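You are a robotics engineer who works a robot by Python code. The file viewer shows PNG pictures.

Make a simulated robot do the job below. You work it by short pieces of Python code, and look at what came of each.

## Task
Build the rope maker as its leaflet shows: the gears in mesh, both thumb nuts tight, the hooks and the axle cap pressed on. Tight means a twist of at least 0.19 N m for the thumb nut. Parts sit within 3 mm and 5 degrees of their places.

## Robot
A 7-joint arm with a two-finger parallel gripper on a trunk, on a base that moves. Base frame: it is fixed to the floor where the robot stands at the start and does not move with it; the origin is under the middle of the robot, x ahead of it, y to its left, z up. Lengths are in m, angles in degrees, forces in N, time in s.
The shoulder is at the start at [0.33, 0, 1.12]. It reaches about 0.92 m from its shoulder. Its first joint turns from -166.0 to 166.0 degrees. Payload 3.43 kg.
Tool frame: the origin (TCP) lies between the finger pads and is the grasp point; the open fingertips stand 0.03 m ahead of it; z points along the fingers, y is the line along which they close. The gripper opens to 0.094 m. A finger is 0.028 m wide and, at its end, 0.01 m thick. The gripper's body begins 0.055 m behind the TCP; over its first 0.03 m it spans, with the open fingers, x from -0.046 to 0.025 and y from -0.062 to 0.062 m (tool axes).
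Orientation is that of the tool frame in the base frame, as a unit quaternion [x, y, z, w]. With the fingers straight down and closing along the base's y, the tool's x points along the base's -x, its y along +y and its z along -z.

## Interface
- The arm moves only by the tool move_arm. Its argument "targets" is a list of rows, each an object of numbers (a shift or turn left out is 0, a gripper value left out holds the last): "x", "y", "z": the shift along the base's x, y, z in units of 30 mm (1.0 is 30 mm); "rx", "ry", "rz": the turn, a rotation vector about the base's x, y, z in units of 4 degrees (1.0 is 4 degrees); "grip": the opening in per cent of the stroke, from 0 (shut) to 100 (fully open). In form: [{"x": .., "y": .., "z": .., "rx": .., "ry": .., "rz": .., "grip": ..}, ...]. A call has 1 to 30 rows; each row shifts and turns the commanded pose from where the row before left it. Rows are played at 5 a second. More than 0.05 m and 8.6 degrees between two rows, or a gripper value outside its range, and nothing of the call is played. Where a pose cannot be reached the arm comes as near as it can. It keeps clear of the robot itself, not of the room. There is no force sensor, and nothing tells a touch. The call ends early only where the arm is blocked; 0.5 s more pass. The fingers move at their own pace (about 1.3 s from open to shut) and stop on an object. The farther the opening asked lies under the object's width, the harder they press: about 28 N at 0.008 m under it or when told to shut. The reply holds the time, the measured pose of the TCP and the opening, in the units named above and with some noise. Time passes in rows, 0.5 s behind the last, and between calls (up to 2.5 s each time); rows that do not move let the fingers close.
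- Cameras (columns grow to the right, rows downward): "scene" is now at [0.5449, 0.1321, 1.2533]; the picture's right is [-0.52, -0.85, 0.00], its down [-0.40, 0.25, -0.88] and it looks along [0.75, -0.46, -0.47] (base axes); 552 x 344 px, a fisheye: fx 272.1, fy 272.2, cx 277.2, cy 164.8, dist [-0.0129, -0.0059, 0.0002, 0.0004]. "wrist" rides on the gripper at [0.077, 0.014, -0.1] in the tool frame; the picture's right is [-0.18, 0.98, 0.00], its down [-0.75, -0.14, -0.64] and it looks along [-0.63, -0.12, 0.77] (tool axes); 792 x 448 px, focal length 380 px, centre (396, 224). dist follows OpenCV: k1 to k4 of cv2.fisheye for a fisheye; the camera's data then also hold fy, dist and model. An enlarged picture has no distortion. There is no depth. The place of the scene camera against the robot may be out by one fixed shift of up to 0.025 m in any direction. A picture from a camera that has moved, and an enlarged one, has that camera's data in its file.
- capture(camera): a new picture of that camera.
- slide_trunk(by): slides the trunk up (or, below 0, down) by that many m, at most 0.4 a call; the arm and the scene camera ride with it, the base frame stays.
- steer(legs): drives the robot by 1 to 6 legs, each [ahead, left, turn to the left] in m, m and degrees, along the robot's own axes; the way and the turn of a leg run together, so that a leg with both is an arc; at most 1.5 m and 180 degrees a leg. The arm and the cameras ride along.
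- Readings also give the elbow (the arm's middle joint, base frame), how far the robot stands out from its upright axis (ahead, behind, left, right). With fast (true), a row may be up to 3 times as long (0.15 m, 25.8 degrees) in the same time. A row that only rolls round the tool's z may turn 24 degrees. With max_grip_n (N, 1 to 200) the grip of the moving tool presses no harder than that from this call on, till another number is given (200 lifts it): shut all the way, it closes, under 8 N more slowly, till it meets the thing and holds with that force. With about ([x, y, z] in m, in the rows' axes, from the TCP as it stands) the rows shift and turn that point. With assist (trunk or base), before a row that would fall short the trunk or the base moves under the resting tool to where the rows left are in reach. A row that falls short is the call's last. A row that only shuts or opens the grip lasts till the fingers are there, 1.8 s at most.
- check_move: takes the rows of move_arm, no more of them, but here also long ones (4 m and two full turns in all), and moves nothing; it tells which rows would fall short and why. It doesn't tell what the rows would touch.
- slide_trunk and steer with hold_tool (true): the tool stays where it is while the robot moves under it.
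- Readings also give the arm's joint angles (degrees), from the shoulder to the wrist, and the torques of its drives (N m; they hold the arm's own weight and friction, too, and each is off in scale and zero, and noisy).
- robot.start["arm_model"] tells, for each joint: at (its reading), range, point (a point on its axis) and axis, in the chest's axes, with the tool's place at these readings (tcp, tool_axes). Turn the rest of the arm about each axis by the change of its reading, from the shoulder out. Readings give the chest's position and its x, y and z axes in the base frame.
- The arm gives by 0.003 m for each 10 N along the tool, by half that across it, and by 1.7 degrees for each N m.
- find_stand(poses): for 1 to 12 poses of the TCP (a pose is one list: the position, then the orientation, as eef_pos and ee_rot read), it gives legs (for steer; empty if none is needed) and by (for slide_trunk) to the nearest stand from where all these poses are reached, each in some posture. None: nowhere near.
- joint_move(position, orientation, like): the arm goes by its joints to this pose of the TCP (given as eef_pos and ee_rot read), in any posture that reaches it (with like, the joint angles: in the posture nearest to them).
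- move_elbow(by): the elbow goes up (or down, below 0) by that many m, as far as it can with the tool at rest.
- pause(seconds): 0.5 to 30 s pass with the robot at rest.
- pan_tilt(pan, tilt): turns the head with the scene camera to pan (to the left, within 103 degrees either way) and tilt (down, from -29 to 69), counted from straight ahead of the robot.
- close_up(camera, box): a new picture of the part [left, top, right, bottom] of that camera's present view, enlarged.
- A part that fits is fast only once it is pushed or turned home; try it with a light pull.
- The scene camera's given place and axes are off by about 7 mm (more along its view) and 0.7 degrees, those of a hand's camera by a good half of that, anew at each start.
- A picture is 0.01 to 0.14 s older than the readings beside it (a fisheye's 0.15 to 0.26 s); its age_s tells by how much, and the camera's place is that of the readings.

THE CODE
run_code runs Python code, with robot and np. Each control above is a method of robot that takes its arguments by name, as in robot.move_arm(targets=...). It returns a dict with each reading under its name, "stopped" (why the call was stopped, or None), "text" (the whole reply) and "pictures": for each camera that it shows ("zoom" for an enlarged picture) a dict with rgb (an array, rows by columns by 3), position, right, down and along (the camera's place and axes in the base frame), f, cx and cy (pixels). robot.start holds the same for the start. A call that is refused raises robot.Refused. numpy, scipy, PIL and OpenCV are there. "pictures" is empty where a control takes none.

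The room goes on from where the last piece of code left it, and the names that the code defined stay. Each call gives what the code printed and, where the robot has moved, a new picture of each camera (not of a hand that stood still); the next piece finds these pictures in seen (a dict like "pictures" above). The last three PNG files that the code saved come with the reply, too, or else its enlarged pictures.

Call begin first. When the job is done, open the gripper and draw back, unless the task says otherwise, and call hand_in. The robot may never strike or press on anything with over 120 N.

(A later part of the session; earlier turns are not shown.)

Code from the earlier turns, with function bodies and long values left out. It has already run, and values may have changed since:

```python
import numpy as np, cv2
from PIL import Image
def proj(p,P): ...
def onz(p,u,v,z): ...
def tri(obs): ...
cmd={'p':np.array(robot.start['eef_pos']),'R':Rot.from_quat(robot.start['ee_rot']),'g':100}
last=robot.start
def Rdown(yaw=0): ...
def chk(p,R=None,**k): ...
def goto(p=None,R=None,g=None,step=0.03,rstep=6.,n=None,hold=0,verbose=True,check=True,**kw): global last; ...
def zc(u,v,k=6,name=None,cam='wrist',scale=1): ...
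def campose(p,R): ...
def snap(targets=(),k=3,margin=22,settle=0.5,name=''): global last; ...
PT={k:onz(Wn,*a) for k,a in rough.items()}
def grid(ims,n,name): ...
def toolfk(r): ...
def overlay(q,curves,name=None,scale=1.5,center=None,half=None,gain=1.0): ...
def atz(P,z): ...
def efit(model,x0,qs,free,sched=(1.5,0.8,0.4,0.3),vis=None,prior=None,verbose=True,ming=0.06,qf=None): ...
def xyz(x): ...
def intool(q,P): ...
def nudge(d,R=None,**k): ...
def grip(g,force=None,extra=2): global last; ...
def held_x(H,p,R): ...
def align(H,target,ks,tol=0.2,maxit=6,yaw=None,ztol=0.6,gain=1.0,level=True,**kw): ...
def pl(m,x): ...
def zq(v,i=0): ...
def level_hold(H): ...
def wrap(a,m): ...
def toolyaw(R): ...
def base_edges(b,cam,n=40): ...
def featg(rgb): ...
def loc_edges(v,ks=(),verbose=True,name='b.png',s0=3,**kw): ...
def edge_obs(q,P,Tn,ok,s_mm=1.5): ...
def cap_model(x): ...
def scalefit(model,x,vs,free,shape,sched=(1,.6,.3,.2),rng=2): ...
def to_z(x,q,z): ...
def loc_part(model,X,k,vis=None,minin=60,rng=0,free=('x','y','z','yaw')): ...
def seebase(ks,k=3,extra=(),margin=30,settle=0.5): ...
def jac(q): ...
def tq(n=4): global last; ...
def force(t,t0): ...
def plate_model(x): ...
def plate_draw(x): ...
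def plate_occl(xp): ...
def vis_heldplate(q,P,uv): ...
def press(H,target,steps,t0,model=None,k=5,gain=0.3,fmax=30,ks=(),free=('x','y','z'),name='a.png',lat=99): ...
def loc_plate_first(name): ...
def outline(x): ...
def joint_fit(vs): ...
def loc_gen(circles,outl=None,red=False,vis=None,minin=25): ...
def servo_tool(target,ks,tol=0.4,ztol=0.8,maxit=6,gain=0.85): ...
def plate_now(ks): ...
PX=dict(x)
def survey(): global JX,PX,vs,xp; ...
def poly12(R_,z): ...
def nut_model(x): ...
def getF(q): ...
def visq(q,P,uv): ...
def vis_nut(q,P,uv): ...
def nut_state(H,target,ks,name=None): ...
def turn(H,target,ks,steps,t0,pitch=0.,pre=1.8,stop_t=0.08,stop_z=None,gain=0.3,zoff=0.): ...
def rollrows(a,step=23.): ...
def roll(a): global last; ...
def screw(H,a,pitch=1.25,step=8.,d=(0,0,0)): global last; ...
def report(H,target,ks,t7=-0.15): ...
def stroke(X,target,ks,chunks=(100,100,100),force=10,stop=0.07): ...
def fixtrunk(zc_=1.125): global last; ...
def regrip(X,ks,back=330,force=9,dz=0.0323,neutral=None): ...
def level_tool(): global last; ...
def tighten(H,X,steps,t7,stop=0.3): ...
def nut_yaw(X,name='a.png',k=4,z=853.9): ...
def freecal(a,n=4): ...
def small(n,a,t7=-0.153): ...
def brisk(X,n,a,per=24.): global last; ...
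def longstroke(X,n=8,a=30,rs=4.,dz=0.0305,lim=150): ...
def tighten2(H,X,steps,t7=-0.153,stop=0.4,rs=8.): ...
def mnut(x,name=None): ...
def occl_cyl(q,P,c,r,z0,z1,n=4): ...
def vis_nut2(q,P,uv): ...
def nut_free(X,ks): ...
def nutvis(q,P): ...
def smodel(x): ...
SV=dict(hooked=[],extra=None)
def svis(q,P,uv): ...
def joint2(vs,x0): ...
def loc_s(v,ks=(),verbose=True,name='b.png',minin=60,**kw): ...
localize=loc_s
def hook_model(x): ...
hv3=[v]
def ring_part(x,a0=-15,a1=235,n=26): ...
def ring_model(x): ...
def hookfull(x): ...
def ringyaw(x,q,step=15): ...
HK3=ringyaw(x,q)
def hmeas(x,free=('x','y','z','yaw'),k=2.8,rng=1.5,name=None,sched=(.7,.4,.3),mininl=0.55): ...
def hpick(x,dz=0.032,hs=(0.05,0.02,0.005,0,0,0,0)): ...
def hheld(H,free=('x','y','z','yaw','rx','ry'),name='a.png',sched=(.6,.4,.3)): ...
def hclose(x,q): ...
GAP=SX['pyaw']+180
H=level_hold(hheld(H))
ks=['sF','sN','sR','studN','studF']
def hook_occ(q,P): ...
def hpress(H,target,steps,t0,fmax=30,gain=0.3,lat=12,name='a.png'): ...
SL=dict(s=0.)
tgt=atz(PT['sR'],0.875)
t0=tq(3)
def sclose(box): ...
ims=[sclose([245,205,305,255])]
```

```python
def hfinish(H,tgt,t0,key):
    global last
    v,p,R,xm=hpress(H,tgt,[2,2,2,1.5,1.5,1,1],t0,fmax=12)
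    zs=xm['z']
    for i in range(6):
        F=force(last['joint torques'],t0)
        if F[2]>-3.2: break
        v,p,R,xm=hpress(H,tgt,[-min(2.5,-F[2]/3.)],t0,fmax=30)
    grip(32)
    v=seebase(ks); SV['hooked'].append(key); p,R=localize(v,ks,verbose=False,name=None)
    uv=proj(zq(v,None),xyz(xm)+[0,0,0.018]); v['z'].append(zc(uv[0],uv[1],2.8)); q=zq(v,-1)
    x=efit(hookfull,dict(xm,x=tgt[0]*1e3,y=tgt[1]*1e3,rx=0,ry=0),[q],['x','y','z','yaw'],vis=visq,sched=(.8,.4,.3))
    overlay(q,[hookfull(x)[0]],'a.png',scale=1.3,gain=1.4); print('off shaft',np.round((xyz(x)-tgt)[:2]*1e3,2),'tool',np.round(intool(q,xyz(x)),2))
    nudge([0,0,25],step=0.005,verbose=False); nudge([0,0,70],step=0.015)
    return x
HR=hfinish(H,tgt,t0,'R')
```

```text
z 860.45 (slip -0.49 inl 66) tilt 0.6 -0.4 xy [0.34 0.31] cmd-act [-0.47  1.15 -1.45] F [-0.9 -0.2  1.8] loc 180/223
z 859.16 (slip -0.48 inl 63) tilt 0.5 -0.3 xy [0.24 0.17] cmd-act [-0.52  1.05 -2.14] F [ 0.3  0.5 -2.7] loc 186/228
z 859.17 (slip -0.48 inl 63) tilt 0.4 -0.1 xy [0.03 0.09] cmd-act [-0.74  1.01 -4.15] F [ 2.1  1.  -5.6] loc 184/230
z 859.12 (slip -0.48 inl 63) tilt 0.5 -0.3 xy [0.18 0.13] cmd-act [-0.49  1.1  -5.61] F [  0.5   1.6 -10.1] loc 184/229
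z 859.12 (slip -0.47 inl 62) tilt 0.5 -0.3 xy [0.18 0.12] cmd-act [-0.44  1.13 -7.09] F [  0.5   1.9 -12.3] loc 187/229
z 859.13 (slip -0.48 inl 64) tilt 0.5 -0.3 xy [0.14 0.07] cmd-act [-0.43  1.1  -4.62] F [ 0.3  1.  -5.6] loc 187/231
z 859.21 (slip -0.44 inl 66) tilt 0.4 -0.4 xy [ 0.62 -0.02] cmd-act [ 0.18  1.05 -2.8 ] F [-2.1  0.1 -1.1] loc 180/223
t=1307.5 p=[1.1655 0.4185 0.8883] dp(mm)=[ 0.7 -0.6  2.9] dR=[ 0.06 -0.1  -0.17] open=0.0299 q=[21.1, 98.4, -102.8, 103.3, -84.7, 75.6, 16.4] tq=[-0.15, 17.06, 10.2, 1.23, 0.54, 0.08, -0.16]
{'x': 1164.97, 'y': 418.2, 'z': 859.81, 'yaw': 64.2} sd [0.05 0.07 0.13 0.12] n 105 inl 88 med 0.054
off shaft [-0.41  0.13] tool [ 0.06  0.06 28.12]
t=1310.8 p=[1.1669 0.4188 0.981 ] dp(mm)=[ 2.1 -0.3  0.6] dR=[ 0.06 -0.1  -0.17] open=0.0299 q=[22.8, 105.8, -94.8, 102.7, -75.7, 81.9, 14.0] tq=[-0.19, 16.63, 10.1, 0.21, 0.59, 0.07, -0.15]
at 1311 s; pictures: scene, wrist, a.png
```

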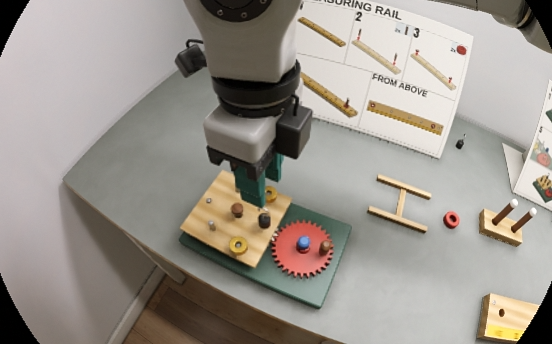

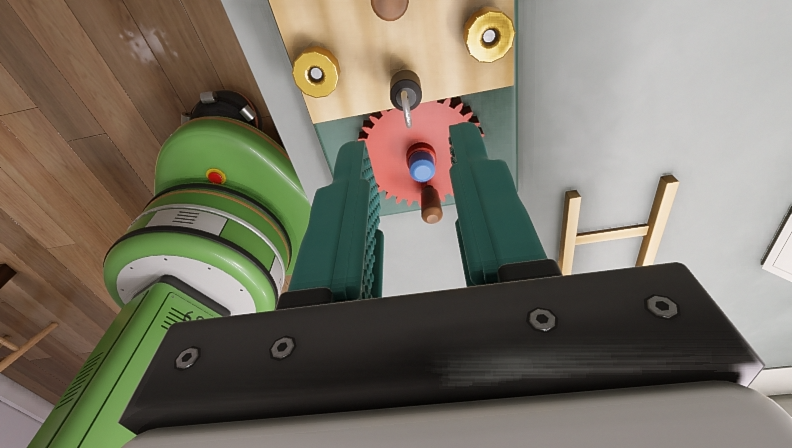

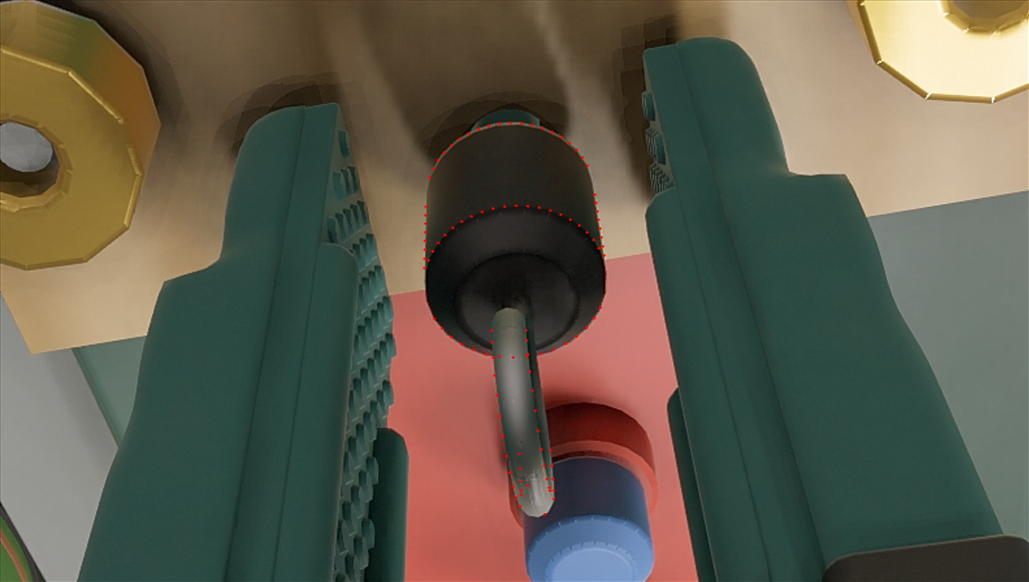

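```python
q=zq(hv3[0],0); a=onz(q,705,2,0.8); b=onz(q,350,440,0.8); d=(b-a)[:2]; d/=np.linalg.norm(d); n=np.array([-d[1],d[0]])
print('edge dir',np.degrees(np.arctan2(d[1],d[0])),'dist',n@(a[:2]-xyz(HK3)[:2]))
goto([1.16,0.38,1.0],Rdown(-105),g=34)
goto([1.15,0.1,1.0],Rdown(-85))
r=robot.pan_tilt(pan=-65,tilt=40); print(r['stopped'])
goto([1.10,-0.2,1.0],Rdown(-70))
print(chk([1.1343,-0.3311,0.96],Rdown(-58)))
goto([1.1343,-0.3311,0.96],Rdown(-58))
print(chk([1.1343,-0.3311,0.832],Rdown(-58)))
x,q=hmeas(HK3,free=('x','y','yaw'),k=3.5,rng=3,name='a.png',mininl=0.4)
```

```text
edge dir -114.94079271696329 dist 0.03311750670521089
t=1312.1 p=[1.162  0.3812 1.0018] dp(mm)=[2.  1.2 1.8] dR=[-0.07  0.09  0.05] open=0.0321 q=[29.3, 106.5, -91.2, 106.4, -74.4, 84.2, 1.0] tq=[-0.38, 15.57, 10.1, -0.03, 0.56, 0.06, -0.12]
t=1314.6 p=[1.1516 0.099  1.003 ] dp(mm)=[ 1.6 -1.   3. ] dR=[ 0.32  0.01 -0.22] open=0.0321 q=[72.9, 100.6, -84.6, 113.8, -77.9, 90.5, -53.5] tq=[-0.52, 15.58, 9.46, 0.54, 0.52, 0.13, -0.12]
None
t=1319.0 p=[ 1.1009 -0.2032  1.0023] dp(mm)=[ 0.9 -3.2  2.3] dR=[ 0.35 -0.1  -0.21] open=0.0321 q=[97.0, 96.5, -84.5, 86.3, -83.5, 95.9, -120.0] tq=[0.14, 18.86, 10.3, 1.29, 0.53, 0.02, -0.12]
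every row is in reach
t=1320.5 p=[ 1.1339 -0.3346  0.9635] dp(mm)=[-0.4 -3.5  3.5] dR=[-0.14  0.21  0.1 ] open=0.0321 q=[85.0, 93.6, -88.8, 50.1, -88.2, 93.2, -157.0] tq=[-0.33, 23.84, 8.36, 1.73, 0.52, 0.04, -0.15]
every row is in reach
{'x': 1135.43, 'y': -331.58, 'z': 800.0, 'yaw': 142.51, 'rx': 0, 'ry': 0} inl 83/108 in tool [  1.87   3.63 163.95]
at 1321 s; pictures: scene, wrist, a.png
```

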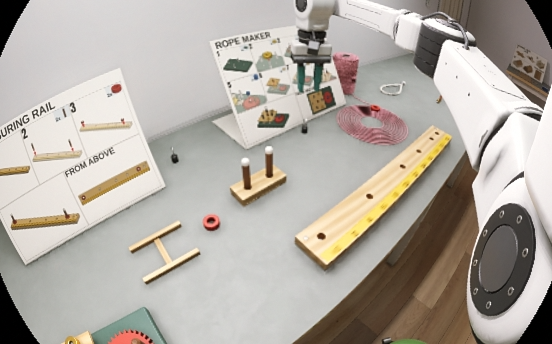

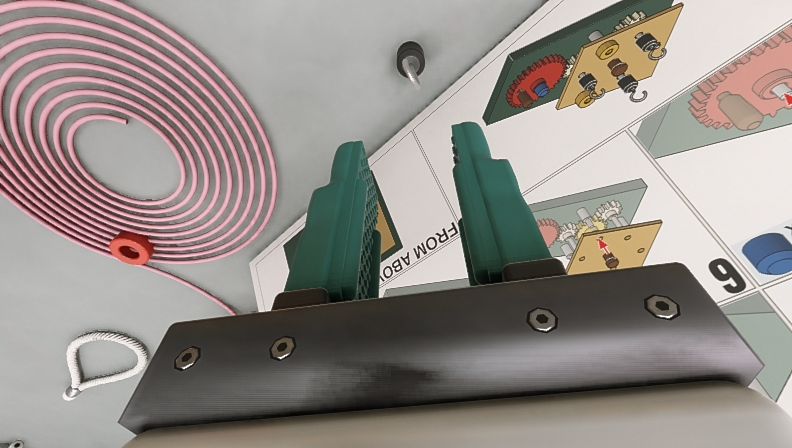

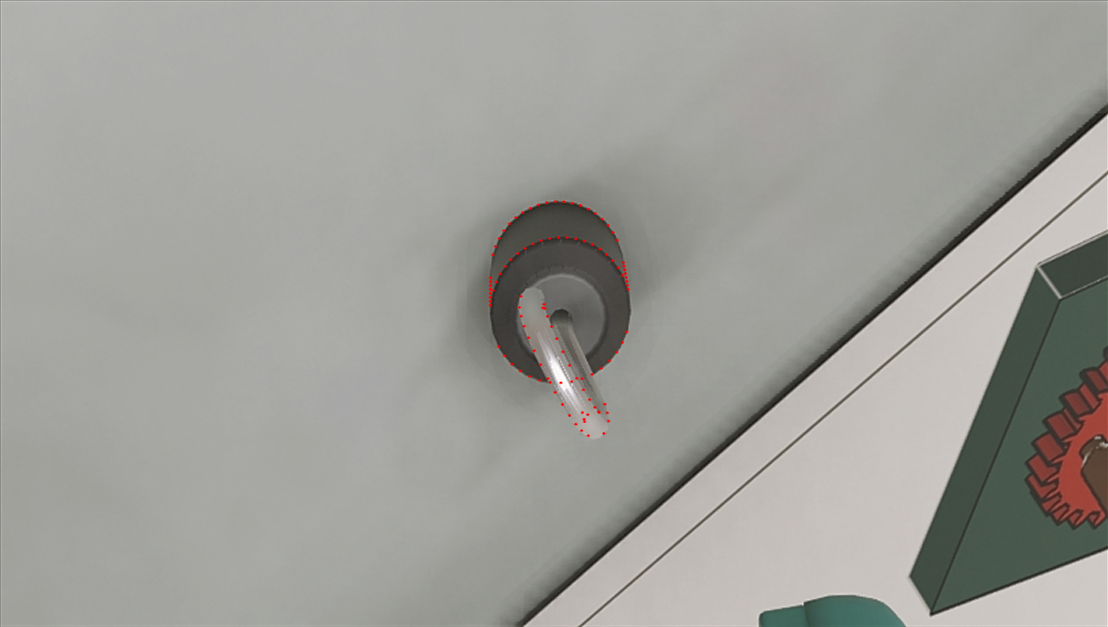

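```python
vv=snap(()); vv['pos'],vv['Rc']=campose(*toolfk(vv['r'])); qa=zq(vv,None); qb=zq(hv3[0],None)
for pa,pb in (((786,91),(731,148)),((412,131),(467,196))):
    Xp,er=tri([(qa,*pa),(qb,*pb)]); print(Xp,er,'behind foot',n@(Xp[:2]-a[:2]),'lean',np.degrees(np.arctan2(n@(Xp[:2]-a[:2]),Xp[2]-0.8)))
r=robot.close_up(camera='wrist',box=[540,0,700,125]); im=r['pictures']['zoom']['rgb']
Image.fromarray(im).rotate(140,expand=True,resample=Image.BICUBIC).resize((1300,1240)).save('b.png')
x,q=hpick(x,hs=(0.07,0.04))
```

```text
[ 1.2646 -0.2599  0.9142] [0.1, 0.1] behind foot 0.05497307928264844 lean 25.70859868371553
[ 1.157  -0.3788  0.8047] [0.43, 0.43] behind foot 0.0075924761469824235 lean 58.0500619899413
{'x': 1135.31, 'y': -331.74, 'z': 800.0, 'yaw': 142.2, 'rx': 0, 'ry': 0} inl 79/108 in tool [  1.82   3.44 163.95]
{'x': 1135.1, 'y': -331.09, 'z': 800.15, 'yaw': 142.73, 'rx': 0, 'ry': 0} inl 85/108 in tool [  0.66  -1.53 100.53]
{'x': 1135.01, 'y': -331.72, 'z': 801.31, 'yaw': 142.87, 'rx': 0, 'ry': 0} inl 82/108 in tool [ 0.26  0.44 72.42]
at 1326 s; pictures: scene, wrist, b.png, a.png
```

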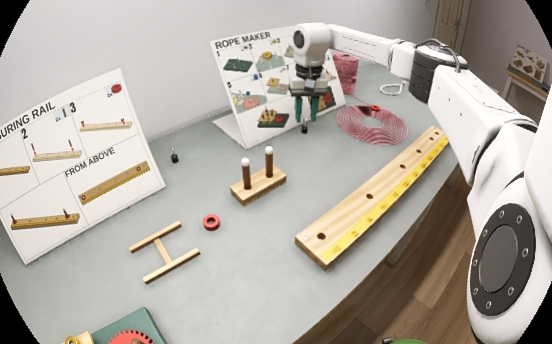

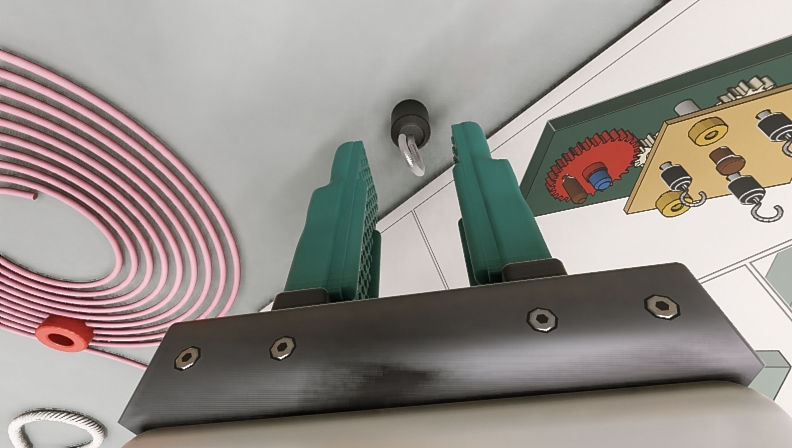

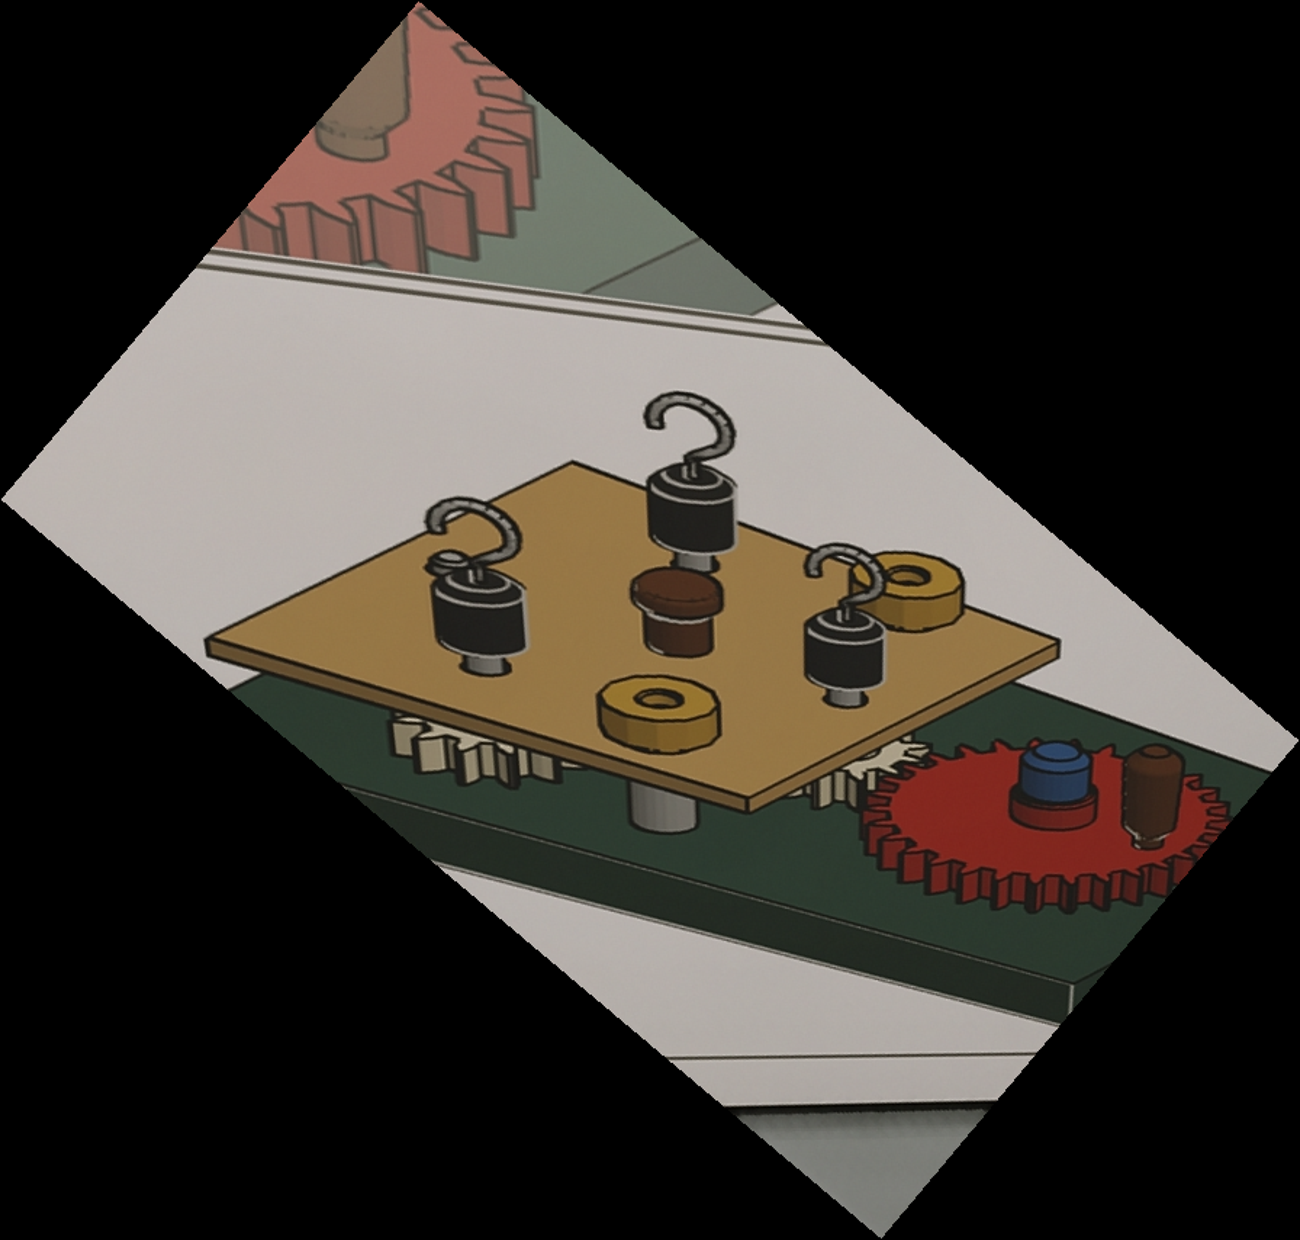

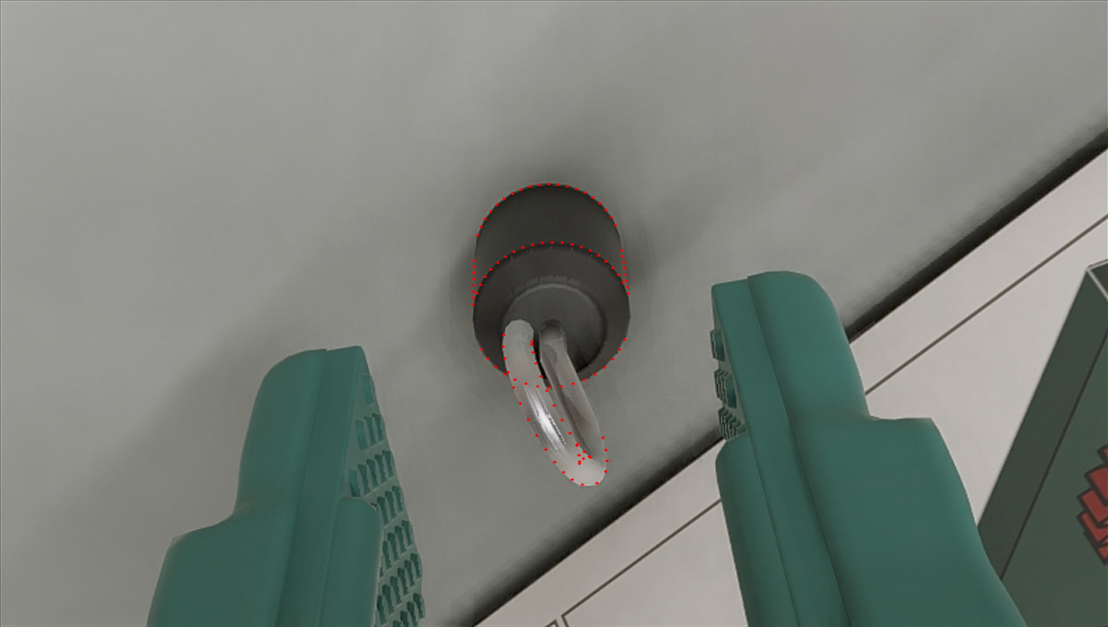

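```python
nudge([0,0,0],Rdown(-52))
x,q=hpick(dict(x,z=800.),hs=(0.02,0.005,0,0,0,0)); print(last['joint angles'])
```

```text
t=1326.8 p=[ 1.135  -0.3315  0.8713] dp(mm)=[ 0.9 -2.1  1.8] dR=[-0.41  0.2   0.05] open=0.0321 q=[85.2, 86.6, -92.3, 51.2, -91.5, 85.9, -162.0] tq=[-0.27, 23.59, 8.66, 1.81, 0.59, 0.06, -0.17]
{'x': 1135.76, 'y': -331.81, 'z': 800.0, 'yaw': 142.72, 'rx': 0, 'ry': 0} inl 69/108 in tool [-1.04  0.2  73.36]
{'x': 1135.11, 'y': -330.9, 'z': 800.81, 'yaw': 142.76, 'rx': 0, 'ry': 0} inl 86/108 in tool [ 0.65  0.68 50.61]
{'x': 1134.91, 'y': -331.01, 'z': 800.93, 'yaw': 142.72, 'rx': 0, 'ry': 0} inl 89/108 in tool [ 0.94 -0.51 37.01]
{'x': 1134.49, 'y': -331.0, 'z': 801.14, 'yaw': 142.68, 'rx': 0, 'ry': 0} inl 86/108 in tool [ 1.06 -0.52 33.63]
{'x': 1134.64, 'y': -331.17, 'z': 801.05, 'yaw': 142.65, 'rx': 0, 'ry': 0} inl 86/108 in tool [ 0.2   0.06 31.71]
[84.5, 83.4, -93.7, 49.3, -92.9, 82.8, -162.8]
at 1332 s; pictures: scene, wrist, a.png
```

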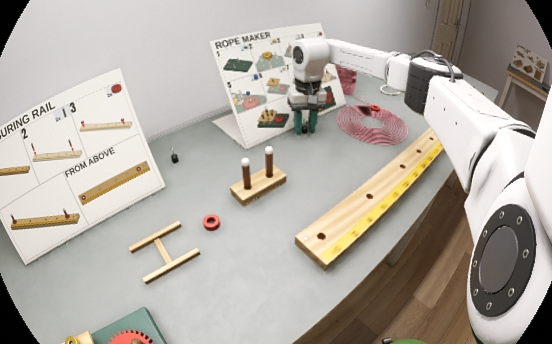

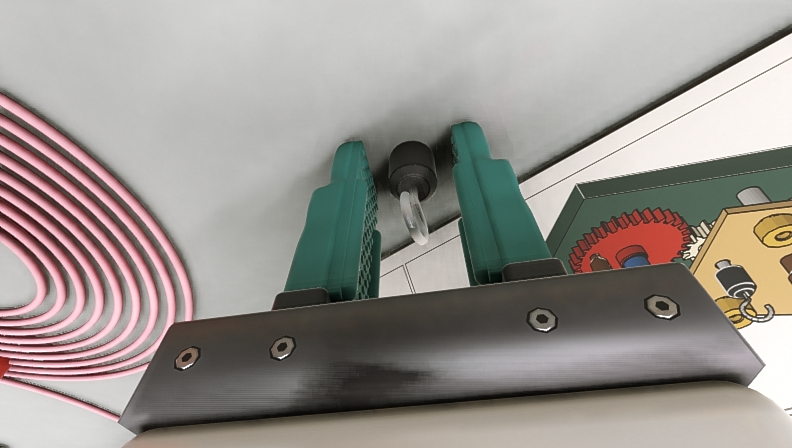

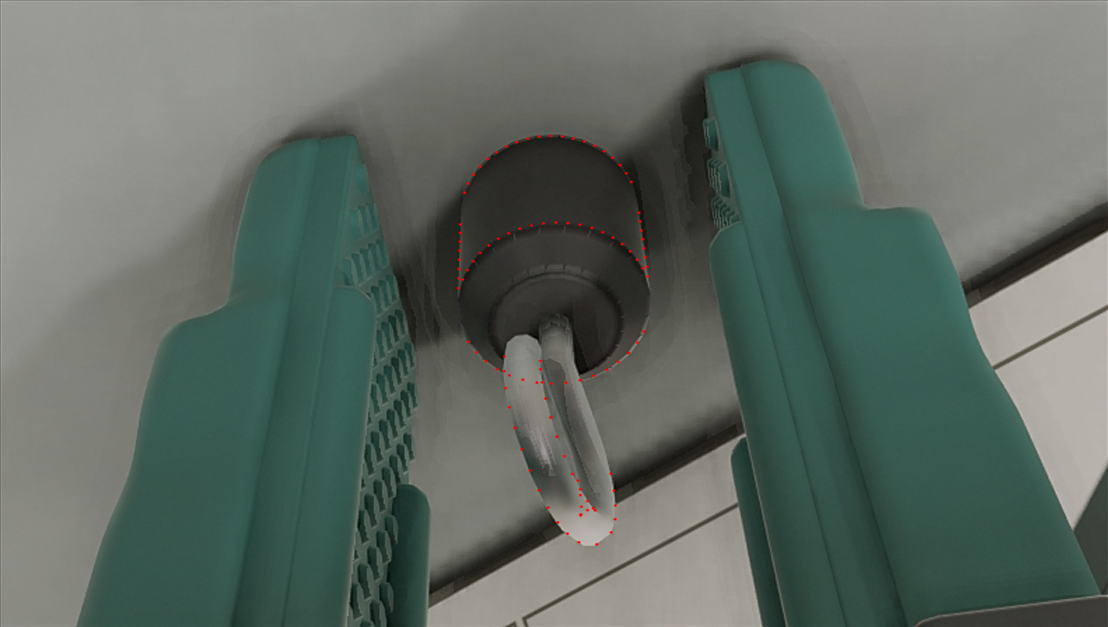

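```python
H=hclose(x,q); tA=H['t'].copy(); H=level_hold(H)
goto([1.115,-0.322,0.93],Rdown(-58),step=0.015)
goto([1.10,-0.29,1.0],Rdown(-70),step=0.02)
goto([1.10,-0.15,1.0],Rdown(-85))
r=robot.pan_tilt(pan=0,tilt=50); print(r['stopped'])
goto([1.16,0.12,1.0],Rdown(-105))
def yaw_for(H):
    x=held_x(H,cmd['p'],cmd['R']); return toolyaw(cmd['R'])+wrap(GAP-x['yaw'],360)
yw=yaw_for(H); print(yw)
tgt=atz(PT['sF'],0.875)
goto(atz(tgt,1.0),Rdown(yw))
goto(atz(tgt,0.93),step=0.012)
H=hheld(H); print(tA*1e3,H['t']*1e3); H=level_hold(H); H['t']=(H['t']+tA)/2
v=seebase(ks); p,R=localize(v,ks,name='b.png'); print(held_x(H,p,R))
```

```text
t=1333.5 p=[ 1.1364 -0.3308  0.8311] dp(mm)=[ 3.  -1.3  1.2] dR=[-0.46  0.1  -0.05] open=0.017 q=[84.4, 83.5, -93.7, 49.2, -92.9, 82.8, -162.8] tq=[-0.29, 23.47, 8.39, 2.25, 0.58, 0.11, -0.14]
{'x': 1135.44, 'y': -330.0, 'z': 829.72, 'yaw': 142.44, 'rx': 0.06, 'ry': 0.03} sd [0.05 0.07 0.16 0.15 0.09 0.08] n 81 inl 65 med 0.023
held at [ 0.12  0.08 32.34] axis in tool (deg) [-0.15 -0.27] inl 65/87 open 0.017
t=1337.3 p=[ 1.1141 -0.323   0.9304] dp(mm)=[-0.9 -1.   0.4] dR=[-0.16 -0.04  0.26] open=0.017 q=[89.5, 91.4, -90.5, 58.1, -88.6, 90.2, -153.9] tq=[-0.62, 22.84, 9.27, 1.5, 0.64, 0.15, -0.17]
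t=1338.5 p=[ 1.0996 -0.2909  1.0013] dp(mm)=[-0.4 -0.9  1.3] dR=[0.13 0.19 0.11] open=0.017 q=[93.5, 96.6, -86.2, 67.3, -85.4, 96.2, -136.1] tq=[-0.14, 21.24, 9.9, 1.36, 0.54, 0.08, -0.14]
t=1340.0 p=[ 1.1029 -0.1511  1.0011] dp(mm)=[ 2.9 -1.1  1.1] dR=[-0.08 -0.08  0.11] open=0.017 q=[96.6, 97.5, -84.6, 94.9, -82.1, 94.7, -96.3] tq=[-0.48, 17.52, 10.39, 0.86, 0.67, 0.15, -0.18]
None
t=1344.2 p=[1.16   0.1184 1.0004] dp(mm)=[ 0.  -1.6  0.4] dR=[-0.07  0.09  0.05] open=0.017 q=[69.6, 102.1, -85.7, 113.2, -77.3, 89.2, -31.3] tq=[-0.47, 15.4, 9.75, 0.48, 0.53, 0.11, -0.11]
-129.95120891266652
t=1347.0 p=[1.2316 0.4627 1.0002] dp(mm)=[ 2.5 -0.2  0.2] dR=[0.21 0.1  0.01] open=0.017 q=[14.0, 105.4, -95.8, 84.1, -73.8, 85.8, 18.5] tq=[0.02, 19.4, 10.27, 0.11, 0.5, 0.02, -0.13]
t=1348.5 p=[1.2309 0.4628 0.9328] dp(mm)=[ 1.8 -0.1  2.8] dR=[0.21 0.1  0.11] open=0.017 q=[13.7, 100.2, -100.1, 85.7, -78.7, 80.6, 19.9] tq=[-0.35, 19.59, 10.3, 0.72, 0.48, 0.04, -0.12]
{'x': 1230.9, 'y': 462.74, 'z': 901.35, 'yaw': 64.75, 'rx': 0.19, 'ry': -0.22} sd [0.06 0.06 0.16 0.13 0.09 0.08] n 80 inl 72 med 0.032
held at [ 0.44  0.09 32.01] axis in tool (deg) [-0.17 -0.23] inl 72/87 open 0.017
[ 0.1154  0.0801 32.3387] [ 0.4377  0.0932 32.0114]
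{'x': -0.13, 'y': 0.22, 'z': -0.86, 'u': 0.03, 'v': 0.07, 'w': -0.02} sd [0.05 0.07 0.05 0.02 0.02 0.01] n 298 inl 208 med 0.034
{'x': -0.13, 'y': 0.22, 'z': -0.86, 'u': 0.03, 'v': 0.07, 'w': -0.02} sd [0.05 0.07 0.05 0.02 0.02 0.01] n 298 inl 208 med 0.034
{'x': 1230.491391397058, 'y': 462.94126342203526, 'z': 900.3587143889287, 'r': 9.0, 'h0': 0.3, 'h': 16.6, 'yaw': 64.73016587015293, 'rx': 0.23871718400267777, 'ry': 0.13728453501755453, '_n': 80, '_inl': 72, '_med': 0.03197614245131399}
at 1350 s; pictures: scene, wrist, a.png, b.png
```

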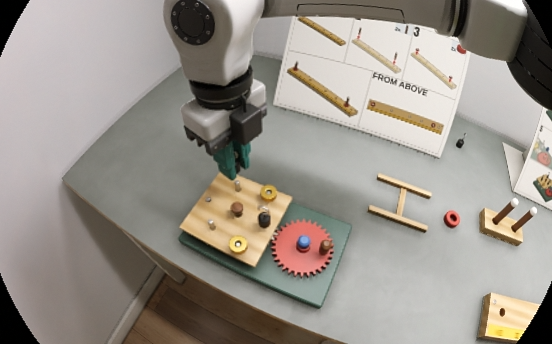

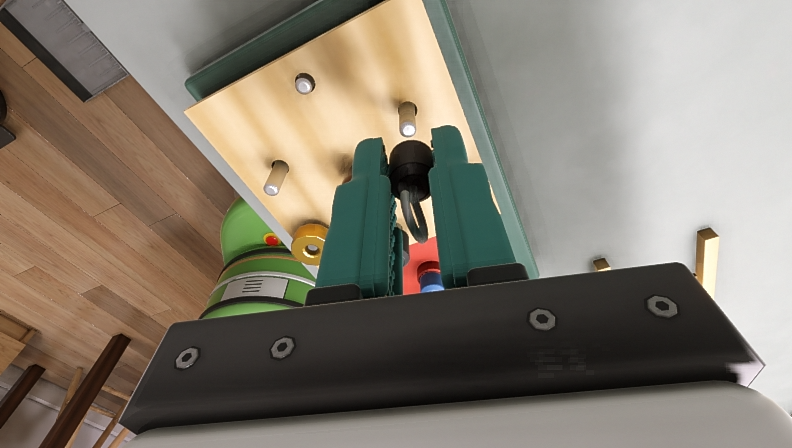

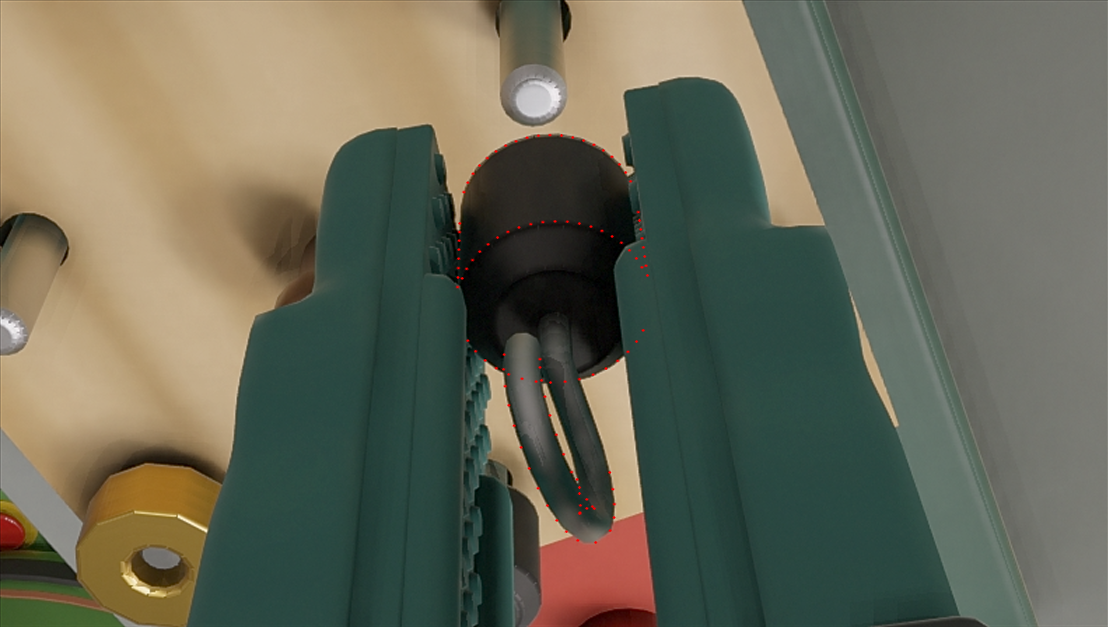

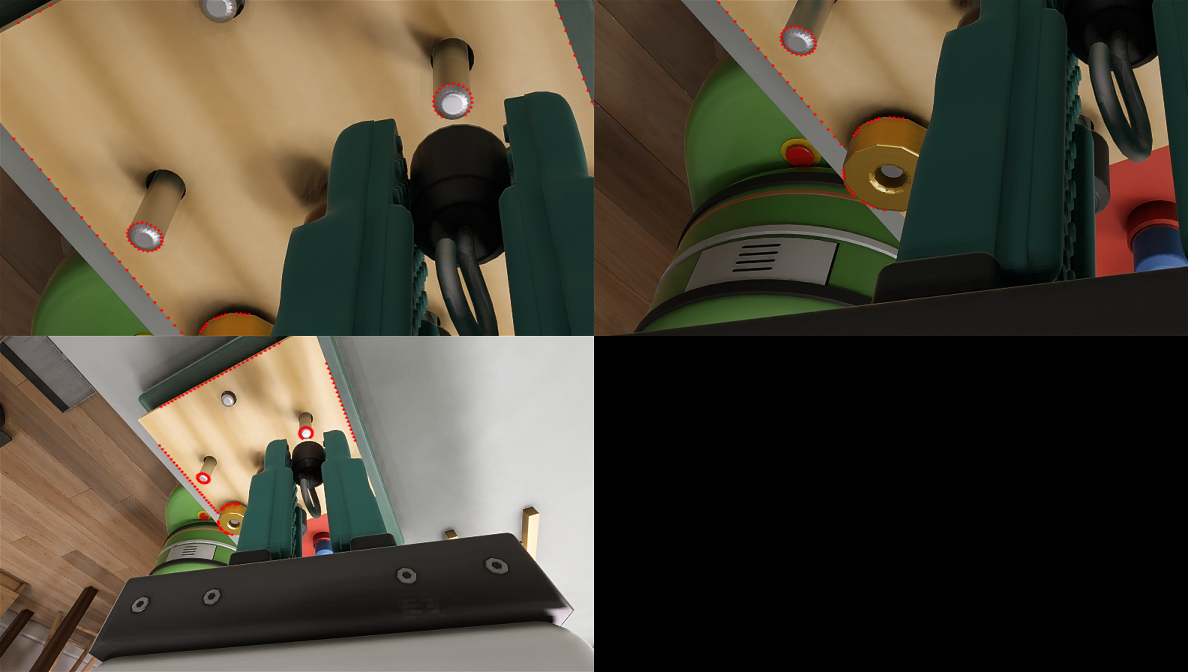

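```python
for nm,loc in (('e1',(-70,0)),('e2',(-45,64)),('e3',(-45,-64))):
    PT[nm]=pl((np.array([[loc[0],loc[1],0.]]),np.array([[1.,0,0]])),PX)[0][0]
ks=['sF','sN','studN','studF','e1','e2','e3']
SL['s']=0.
v,p,R,xh=align(H,atz(tgt,0.884),ks,tol=0.6,maxit=3,ztol=1.5,gain=0.9,yaw=GAP)
v,p,R,xh=align(H,tgt,ks,tol=0.3,maxit=7,gain=0.6,ztol=0.8)
t0=tq(3)
v,p,R,xm=hpress(H,tgt,[1.5]*6+[2]*8,t0,fmax=5)
```

```text
err [ -1.38  -0.04 -16.38] tilt 0.24 0.13 yaw 64.75 cmd-act [-1.2   0.26 -2.56] 0
err [-0.37 -0.36 -1.28] tilt 0.26 0.12 yaw 64.83 cmd-act [-1.44 -0.09 -2.19] 0
err [ -0.39  -0.33 -10.28] tilt 0.26 0.13 yaw 64.83 cmd-act [-1.46 -0.06 -2.2 ] 0
err [-0.79  0.51 -4.2 ] tilt 0.24 0.16 yaw 64.83 cmd-act [-2.11  0.58 -2.29] 0
err [-0.   -0.54 -0.86] tilt 0.26 0.09 yaw 64.83 cmd-act [-1.76 -0.16 -1.47] 0
err [-0.16  0.41 -0.39] tilt 0.25 0.11 yaw 64.84 cmd-act [-1.93  0.46 -1.51] 0
err [-0.19  0.4  -0.43] tilt 0.25 0.1 yaw 64.84 cmd-act [-2.05  0.7  -1.78] 0
err [0.59 0.37 0.09] tilt 0.26 0.16 yaw 64.82 cmd-act [-1.41  0.91 -1.52] 0
err [-0.54  0.25 -0.54] tilt 0.26 0.09 yaw 64.84 cmd-act [-2.15  1.02 -2.1 ] 0
z 874.12 (slip 0.11 inl 70) tilt -0.0 0.1 xy [-0.73  0.21] cmd-act [-2.52  1.05 -2.06] F [ 0.1 -0.1  0.3] loc 240/321
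z 872.51 (slip 0.11 inl 72) tilt -0.0 0.0 xy [-0.49  0.09] cmd-act [-2.5   0.99 -1.96] F [-0.  -0.1  0.4] loc 245/320
z 871.51 (slip 0.13 inl 71) tilt 0.0 0.1 xy [-0.02 -0.03] cmd-act [-2.18  0.9  -2.44] F [0.  0.  0.2] loc 242/314
z 869.91 (slip 0.15 inl 72) tilt -0.1 0.1 xy [0.43 0.73] cmd-act [-1.74  1.66 -2.32] F [-0.2 -0.  -0.2] loc 245/308
z 869.04 (slip 0.16 inl 74) tilt -0.1 0.1 xy [ 0.1  -0.38] cmd-act [-1.94  0.76 -2.93] F [-0.   0.   0.1] loc 234/301
z 866.74 (slip 0.20 inl 74) tilt -0.1 0.2 xy [-0.26  0.46] cmd-act [-2.27  1.48 -2.1 ] F [-0.  -0.1  0.1] loc 211/297
z 865.60 (slip 0.23 inl 72) tilt -0.2 0.2 xy [-0.13  0.72] cmd-act [-2.22  1.89 -2.93] F [ 0.1 -0.1  0.1] loc 206/295
z 861.62 (slip 0.28 inl 72) tilt -0.3 0.3 xy [0.49 1.65] cmd-act [-1.66  3.01 -0.9 ] F [-0.  -0.1  0.2] loc 155/224
z 860.99 (slip 0.29 inl 68) tilt -0.4 0.2 xy [0.96 0.66] cmd-act [-0.98  2.49 -2.26] F [ 0.2  0.5 -1.3] loc 139/225
z 858.25 (slip -0.61 inl 63) tilt 0.7 -0.7 xy [ 0.5  -0.66] cmd-act [-1.15  1.42 -2.42] F [-0.4  0.3 -1. ] loc 152/227
z 858.59 (slip -0.61 inl 69) tilt 0.6 -0.6 xy [ 0.09 -0.  ] cmd-act [-1.46  1.79 -4.76] F [ 0.6  0.9 -6.1] loc 161/226
at 1374 s; pictures: scene, wrist, b.png, a.png
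```

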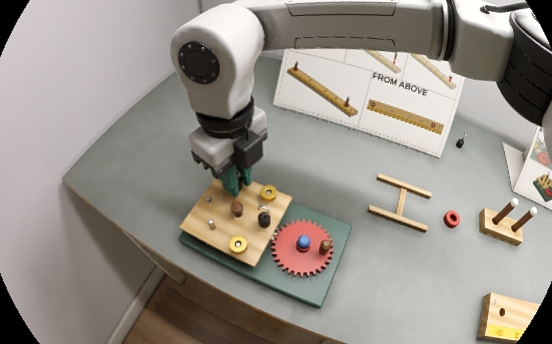

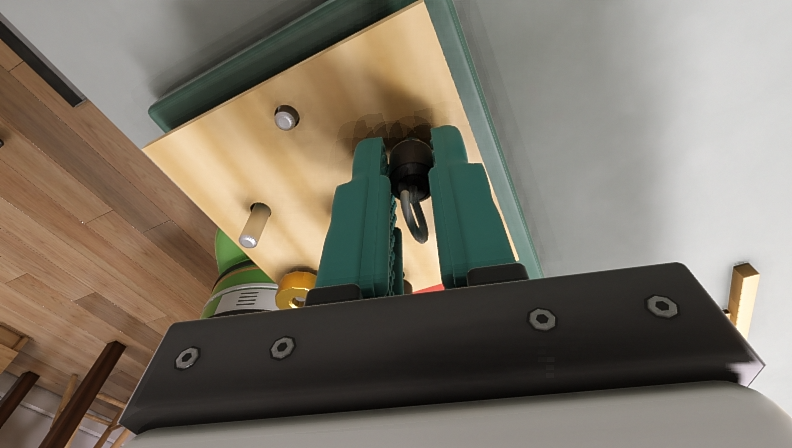

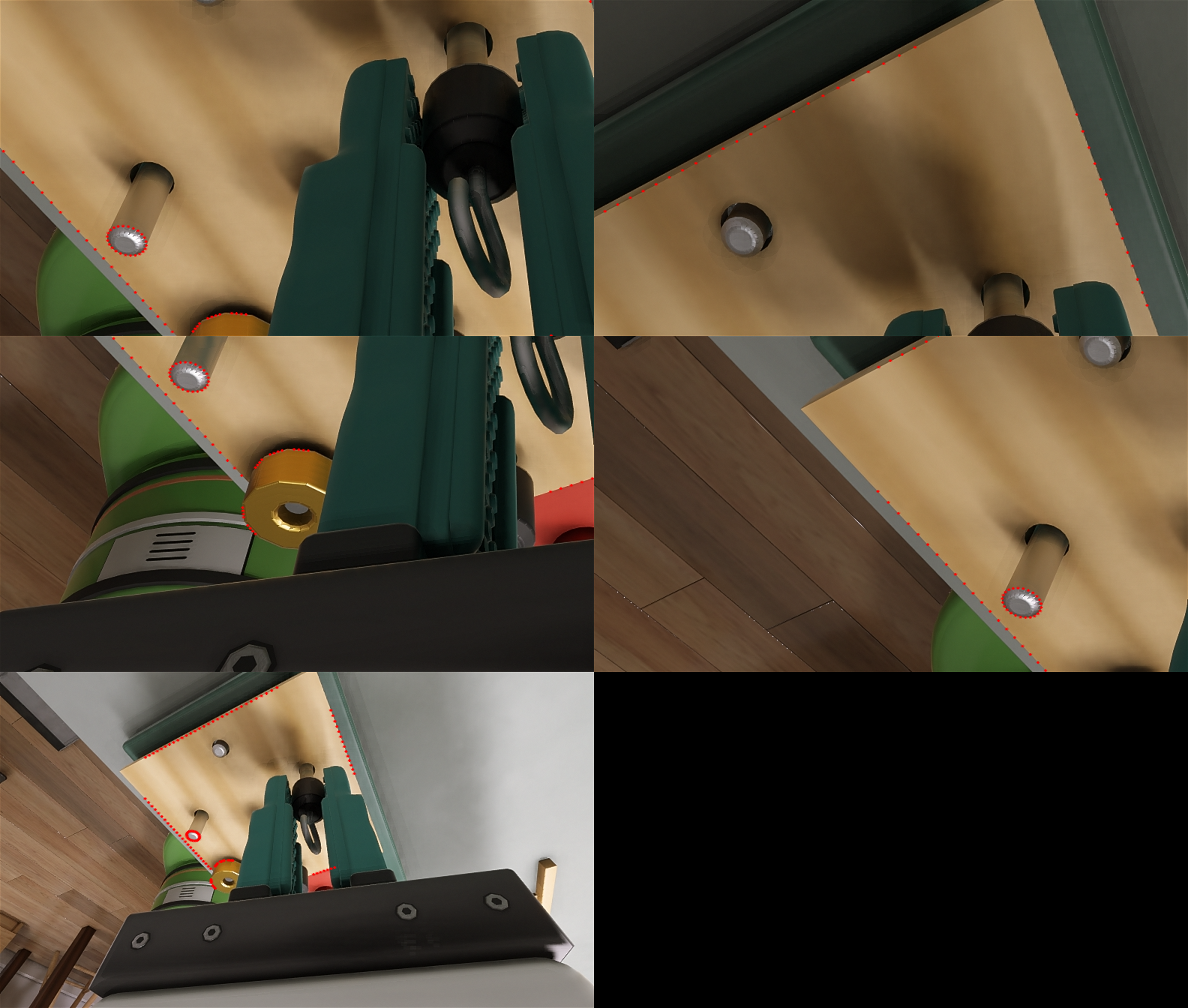

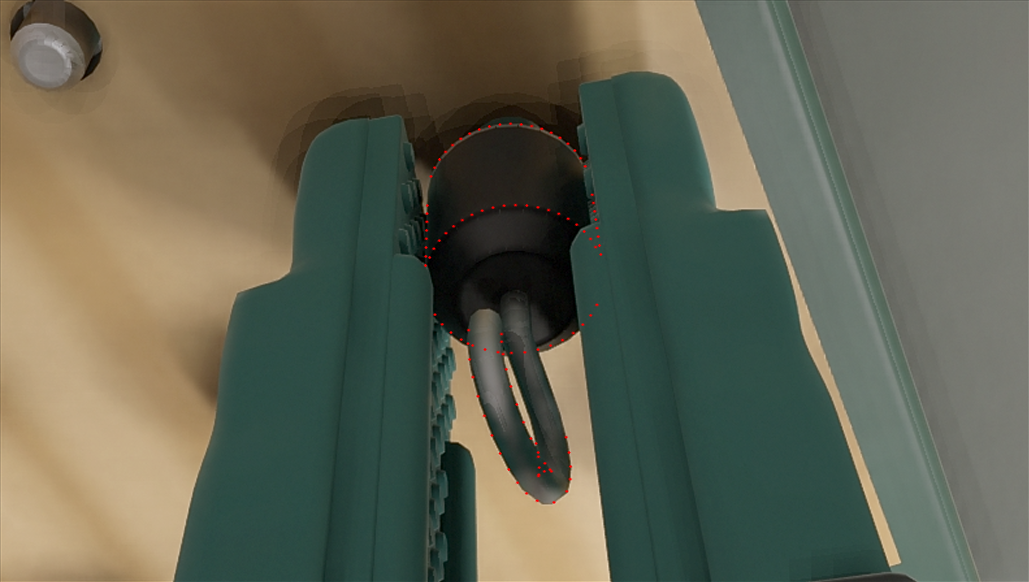

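```python
def hhome(H,tgt,t0):
    v,p,R,xm=hpress(H,tgt,[1.0]*8,t0,fmax=15.5)
    for i in range(8):
        F=force(last['joint torques'],t0)
        if F[2]>-3.5: break
        v,p,R,xm=hpress(H,tgt,[-min(2.5,-F[2]/3.)],t0,fmax=30)
    z0=xm['z']; print('-- pull from',z0)
    for i in range(7):
        v,p,R,xm=hpress(H,tgt,[-0.9],t0,fmax=30); F=force(last['joint torques'],t0)
        if F[2]>4 or xm['z']>z0+3: break
    return F[2]>4 and xm['z']<z0+2.5
ok=hhome(H,tgt,t0); print(ok)
if ok: HF=hfinish(H,tgt,t0,'F')
```

```text
z 858.62 (slip -0.58 inl 69) tilt 0.5 -0.6 xy [ 0.09 -0.01] cmd-act [-1.42  1.78 -5.76] F [ 0.6  1.  -7.4] loc 160/228
z 858.65 (slip -0.59 inl 70) tilt 0.5 -0.6 xy [ 0.07 -0.02] cmd-act [-1.4   1.77 -6.79] F [ 0.7  1.3 -9.4] loc 164/228
z 858.51 (slip -0.59 inl 70) tilt 0.5 -0.5 xy [ 0.05 -0.09] cmd-act [-1.44  1.66 -7.66] F [  1.    3.3 -13.5] loc 157/230
z 858.55 (slip -0.55 inl 66) tilt 0.5 -0.5 xy [ 0.05 -0.07] cmd-act [-1.42  1.69 -8.66] F [  0.8   2.2 -13.6] loc 165/229
z 858.77 (slip -0.49 inl 67) tilt 0.5 -0.7 xy [ 0.06 -0.11] cmd-act [-1.24  1.68 -9.81] F [ -1.4   1.9 -15.5] loc 150/227
z 858.64 (slip -0.50 inl 68) tilt 0.2 -0.5 xy [ 0.   -0.25] cmd-act [-1.4   1.34 -7.2 ] F [  1.    3.2 -11.4] loc 163/228
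z 858.71 (slip -0.48 inl 71) tilt 0.4 -0.5 xy [-0.   -0.23] cmd-act [-1.37  1.37 -4.75] F [ 0.7  0.9 -7.2] loc 160/230
z 858.63 (slip -0.52 inl 71) tilt 0.4 -0.5 xy [-0.03 -0.23] cmd-act [-1.44  1.31 -2.31] F [ 0.5  0.5 -2.8] loc 163/229
-- pull from 858.6267765122196
z 858.69 (slip -0.47 inl 68) tilt 0.4 -0.5 xy [-0.07 -0.25] cmd-act [-1.49  1.22 -1.43] F [ 0.4  0.2 -1.2] loc 153/229
z 859.35 (slip -0.49 inl 70) tilt 0.4 -0.6 xy [ 0.13 -0.29] cmd-act [-1.26  1.1  -1.21] F [-0.1  0.1  0.2] loc 150/229
z 860.07 (slip -0.48 inl 69) tilt 0.5 -0.5 xy [0.03 0.39] cmd-act [-1.35  1.76 -1.02] F [ 0.5 -0.7  3.8] loc 139/234
z 860.26 (slip -0.45 inl 68) tilt 0.2 -0.5 xy [-0.29 -0.11] cmd-act [-1.62  1.28 -0.28] F [0.5 1.1 4.9] loc 140/229
True
z 859.48 (slip -0.42 inl 70) tilt 0.4 -0.5 xy [0.25 0.19] cmd-act [-1.17  1.57 -1.47] F [-0.2  0.1  0. ] loc 148/232
z 858.62 (slip -0.50 inl 66) tilt 0.4 -0.5 xy [0.07 0.13] cmd-act [-1.35  1.55 -2.69] F [ 0.6  0.6 -3.1] loc 162/229
z 858.66 (slip -0.49 inl 70) tilt 0.5 -0.6 xy [0.16 0.18] cmd-act [-1.12  1.7  -4.71] F [-1.7 -0.3 -7.5] loc 145/235
z 858.72 (slip -0.49 inl 69) tilt 0.4 -0.5 xy [0.11 0.15] cmd-act [-1.18  1.7  -6.28] F [ 0.5 -0.2 -9.4] loc 163/233
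z 858.67 (slip -0.49 inl 67) tilt 0.4 -0.5 xy [0.08 0.1 ] cmd-act [-1.19  1.64 -7.72] F [  0.9   1.4 -11.3] loc 162/231
z 858.66 (slip -0.48 inl 68) tilt 0.3 -0.5 xy [0.07 0.08] cmd-act [-1.18  1.65 -8.71] F [  0.9   1.9 -13.3] loc 164/229
z 858.66 (slip -0.51 inl 69) tilt 0.4 -0.5 xy [0.05 0.07] cmd-act [-1.18  1.66 -6.23] F [ 0.8  1.4 -9.3] loc 167/230
z 858.71 (slip -0.48 inl 68) tilt 0.3 -0.5 xy [0.04 0.01] cmd-act [-1.17  1.62 -3.76] F [ 0.3  1.3 -5.2] loc 156/229
z 858.84 (slip -0.49 inl 68) tilt 0.2 -0.5 xy [-0.15 -0.62] cmd-act [-1.36  0.9  -2.17] F [ 0.3  1.7 -0.8] loc 160/229
t=1404.6 p=[1.2291 0.4642 0.892 ] dp(mm)=[ 1.4 -0.2  2.7] dR=[-0.05  0.1   0.01] open=0.0297 q=[12.9, 97.1, -102.9, 85.5, -81.6, 77.8, 20.7] tq=[-0.38, 19.42, 10.35, 0.91, 0.55, 0.07, -0.14]
{'x': 1229.19, 'y': 463.4, 'z': 859.18, 'yaw': 64.9} sd [0.05 0.05 0.1  0.12] n 106 inl 86 med 0.037
off shaft [0.06 0.45] tool [-0.07  0.04 31.83]
t=1408.0 p=[1.2303 0.4632 0.9863] dp(mm)=[ 2.6 -1.2  2. ] dR=[-0.05  0.1   0.01] open=0.0297 q=[13.9, 104.6, -96.8, 84.9, -74.7, 84.8, 19.1] tq=[-0.65, 18.78, 10.13, -0.24, 0.55, 0.11, -0.15]
at 1408 s; pictures: scene, wrist, a.png
```

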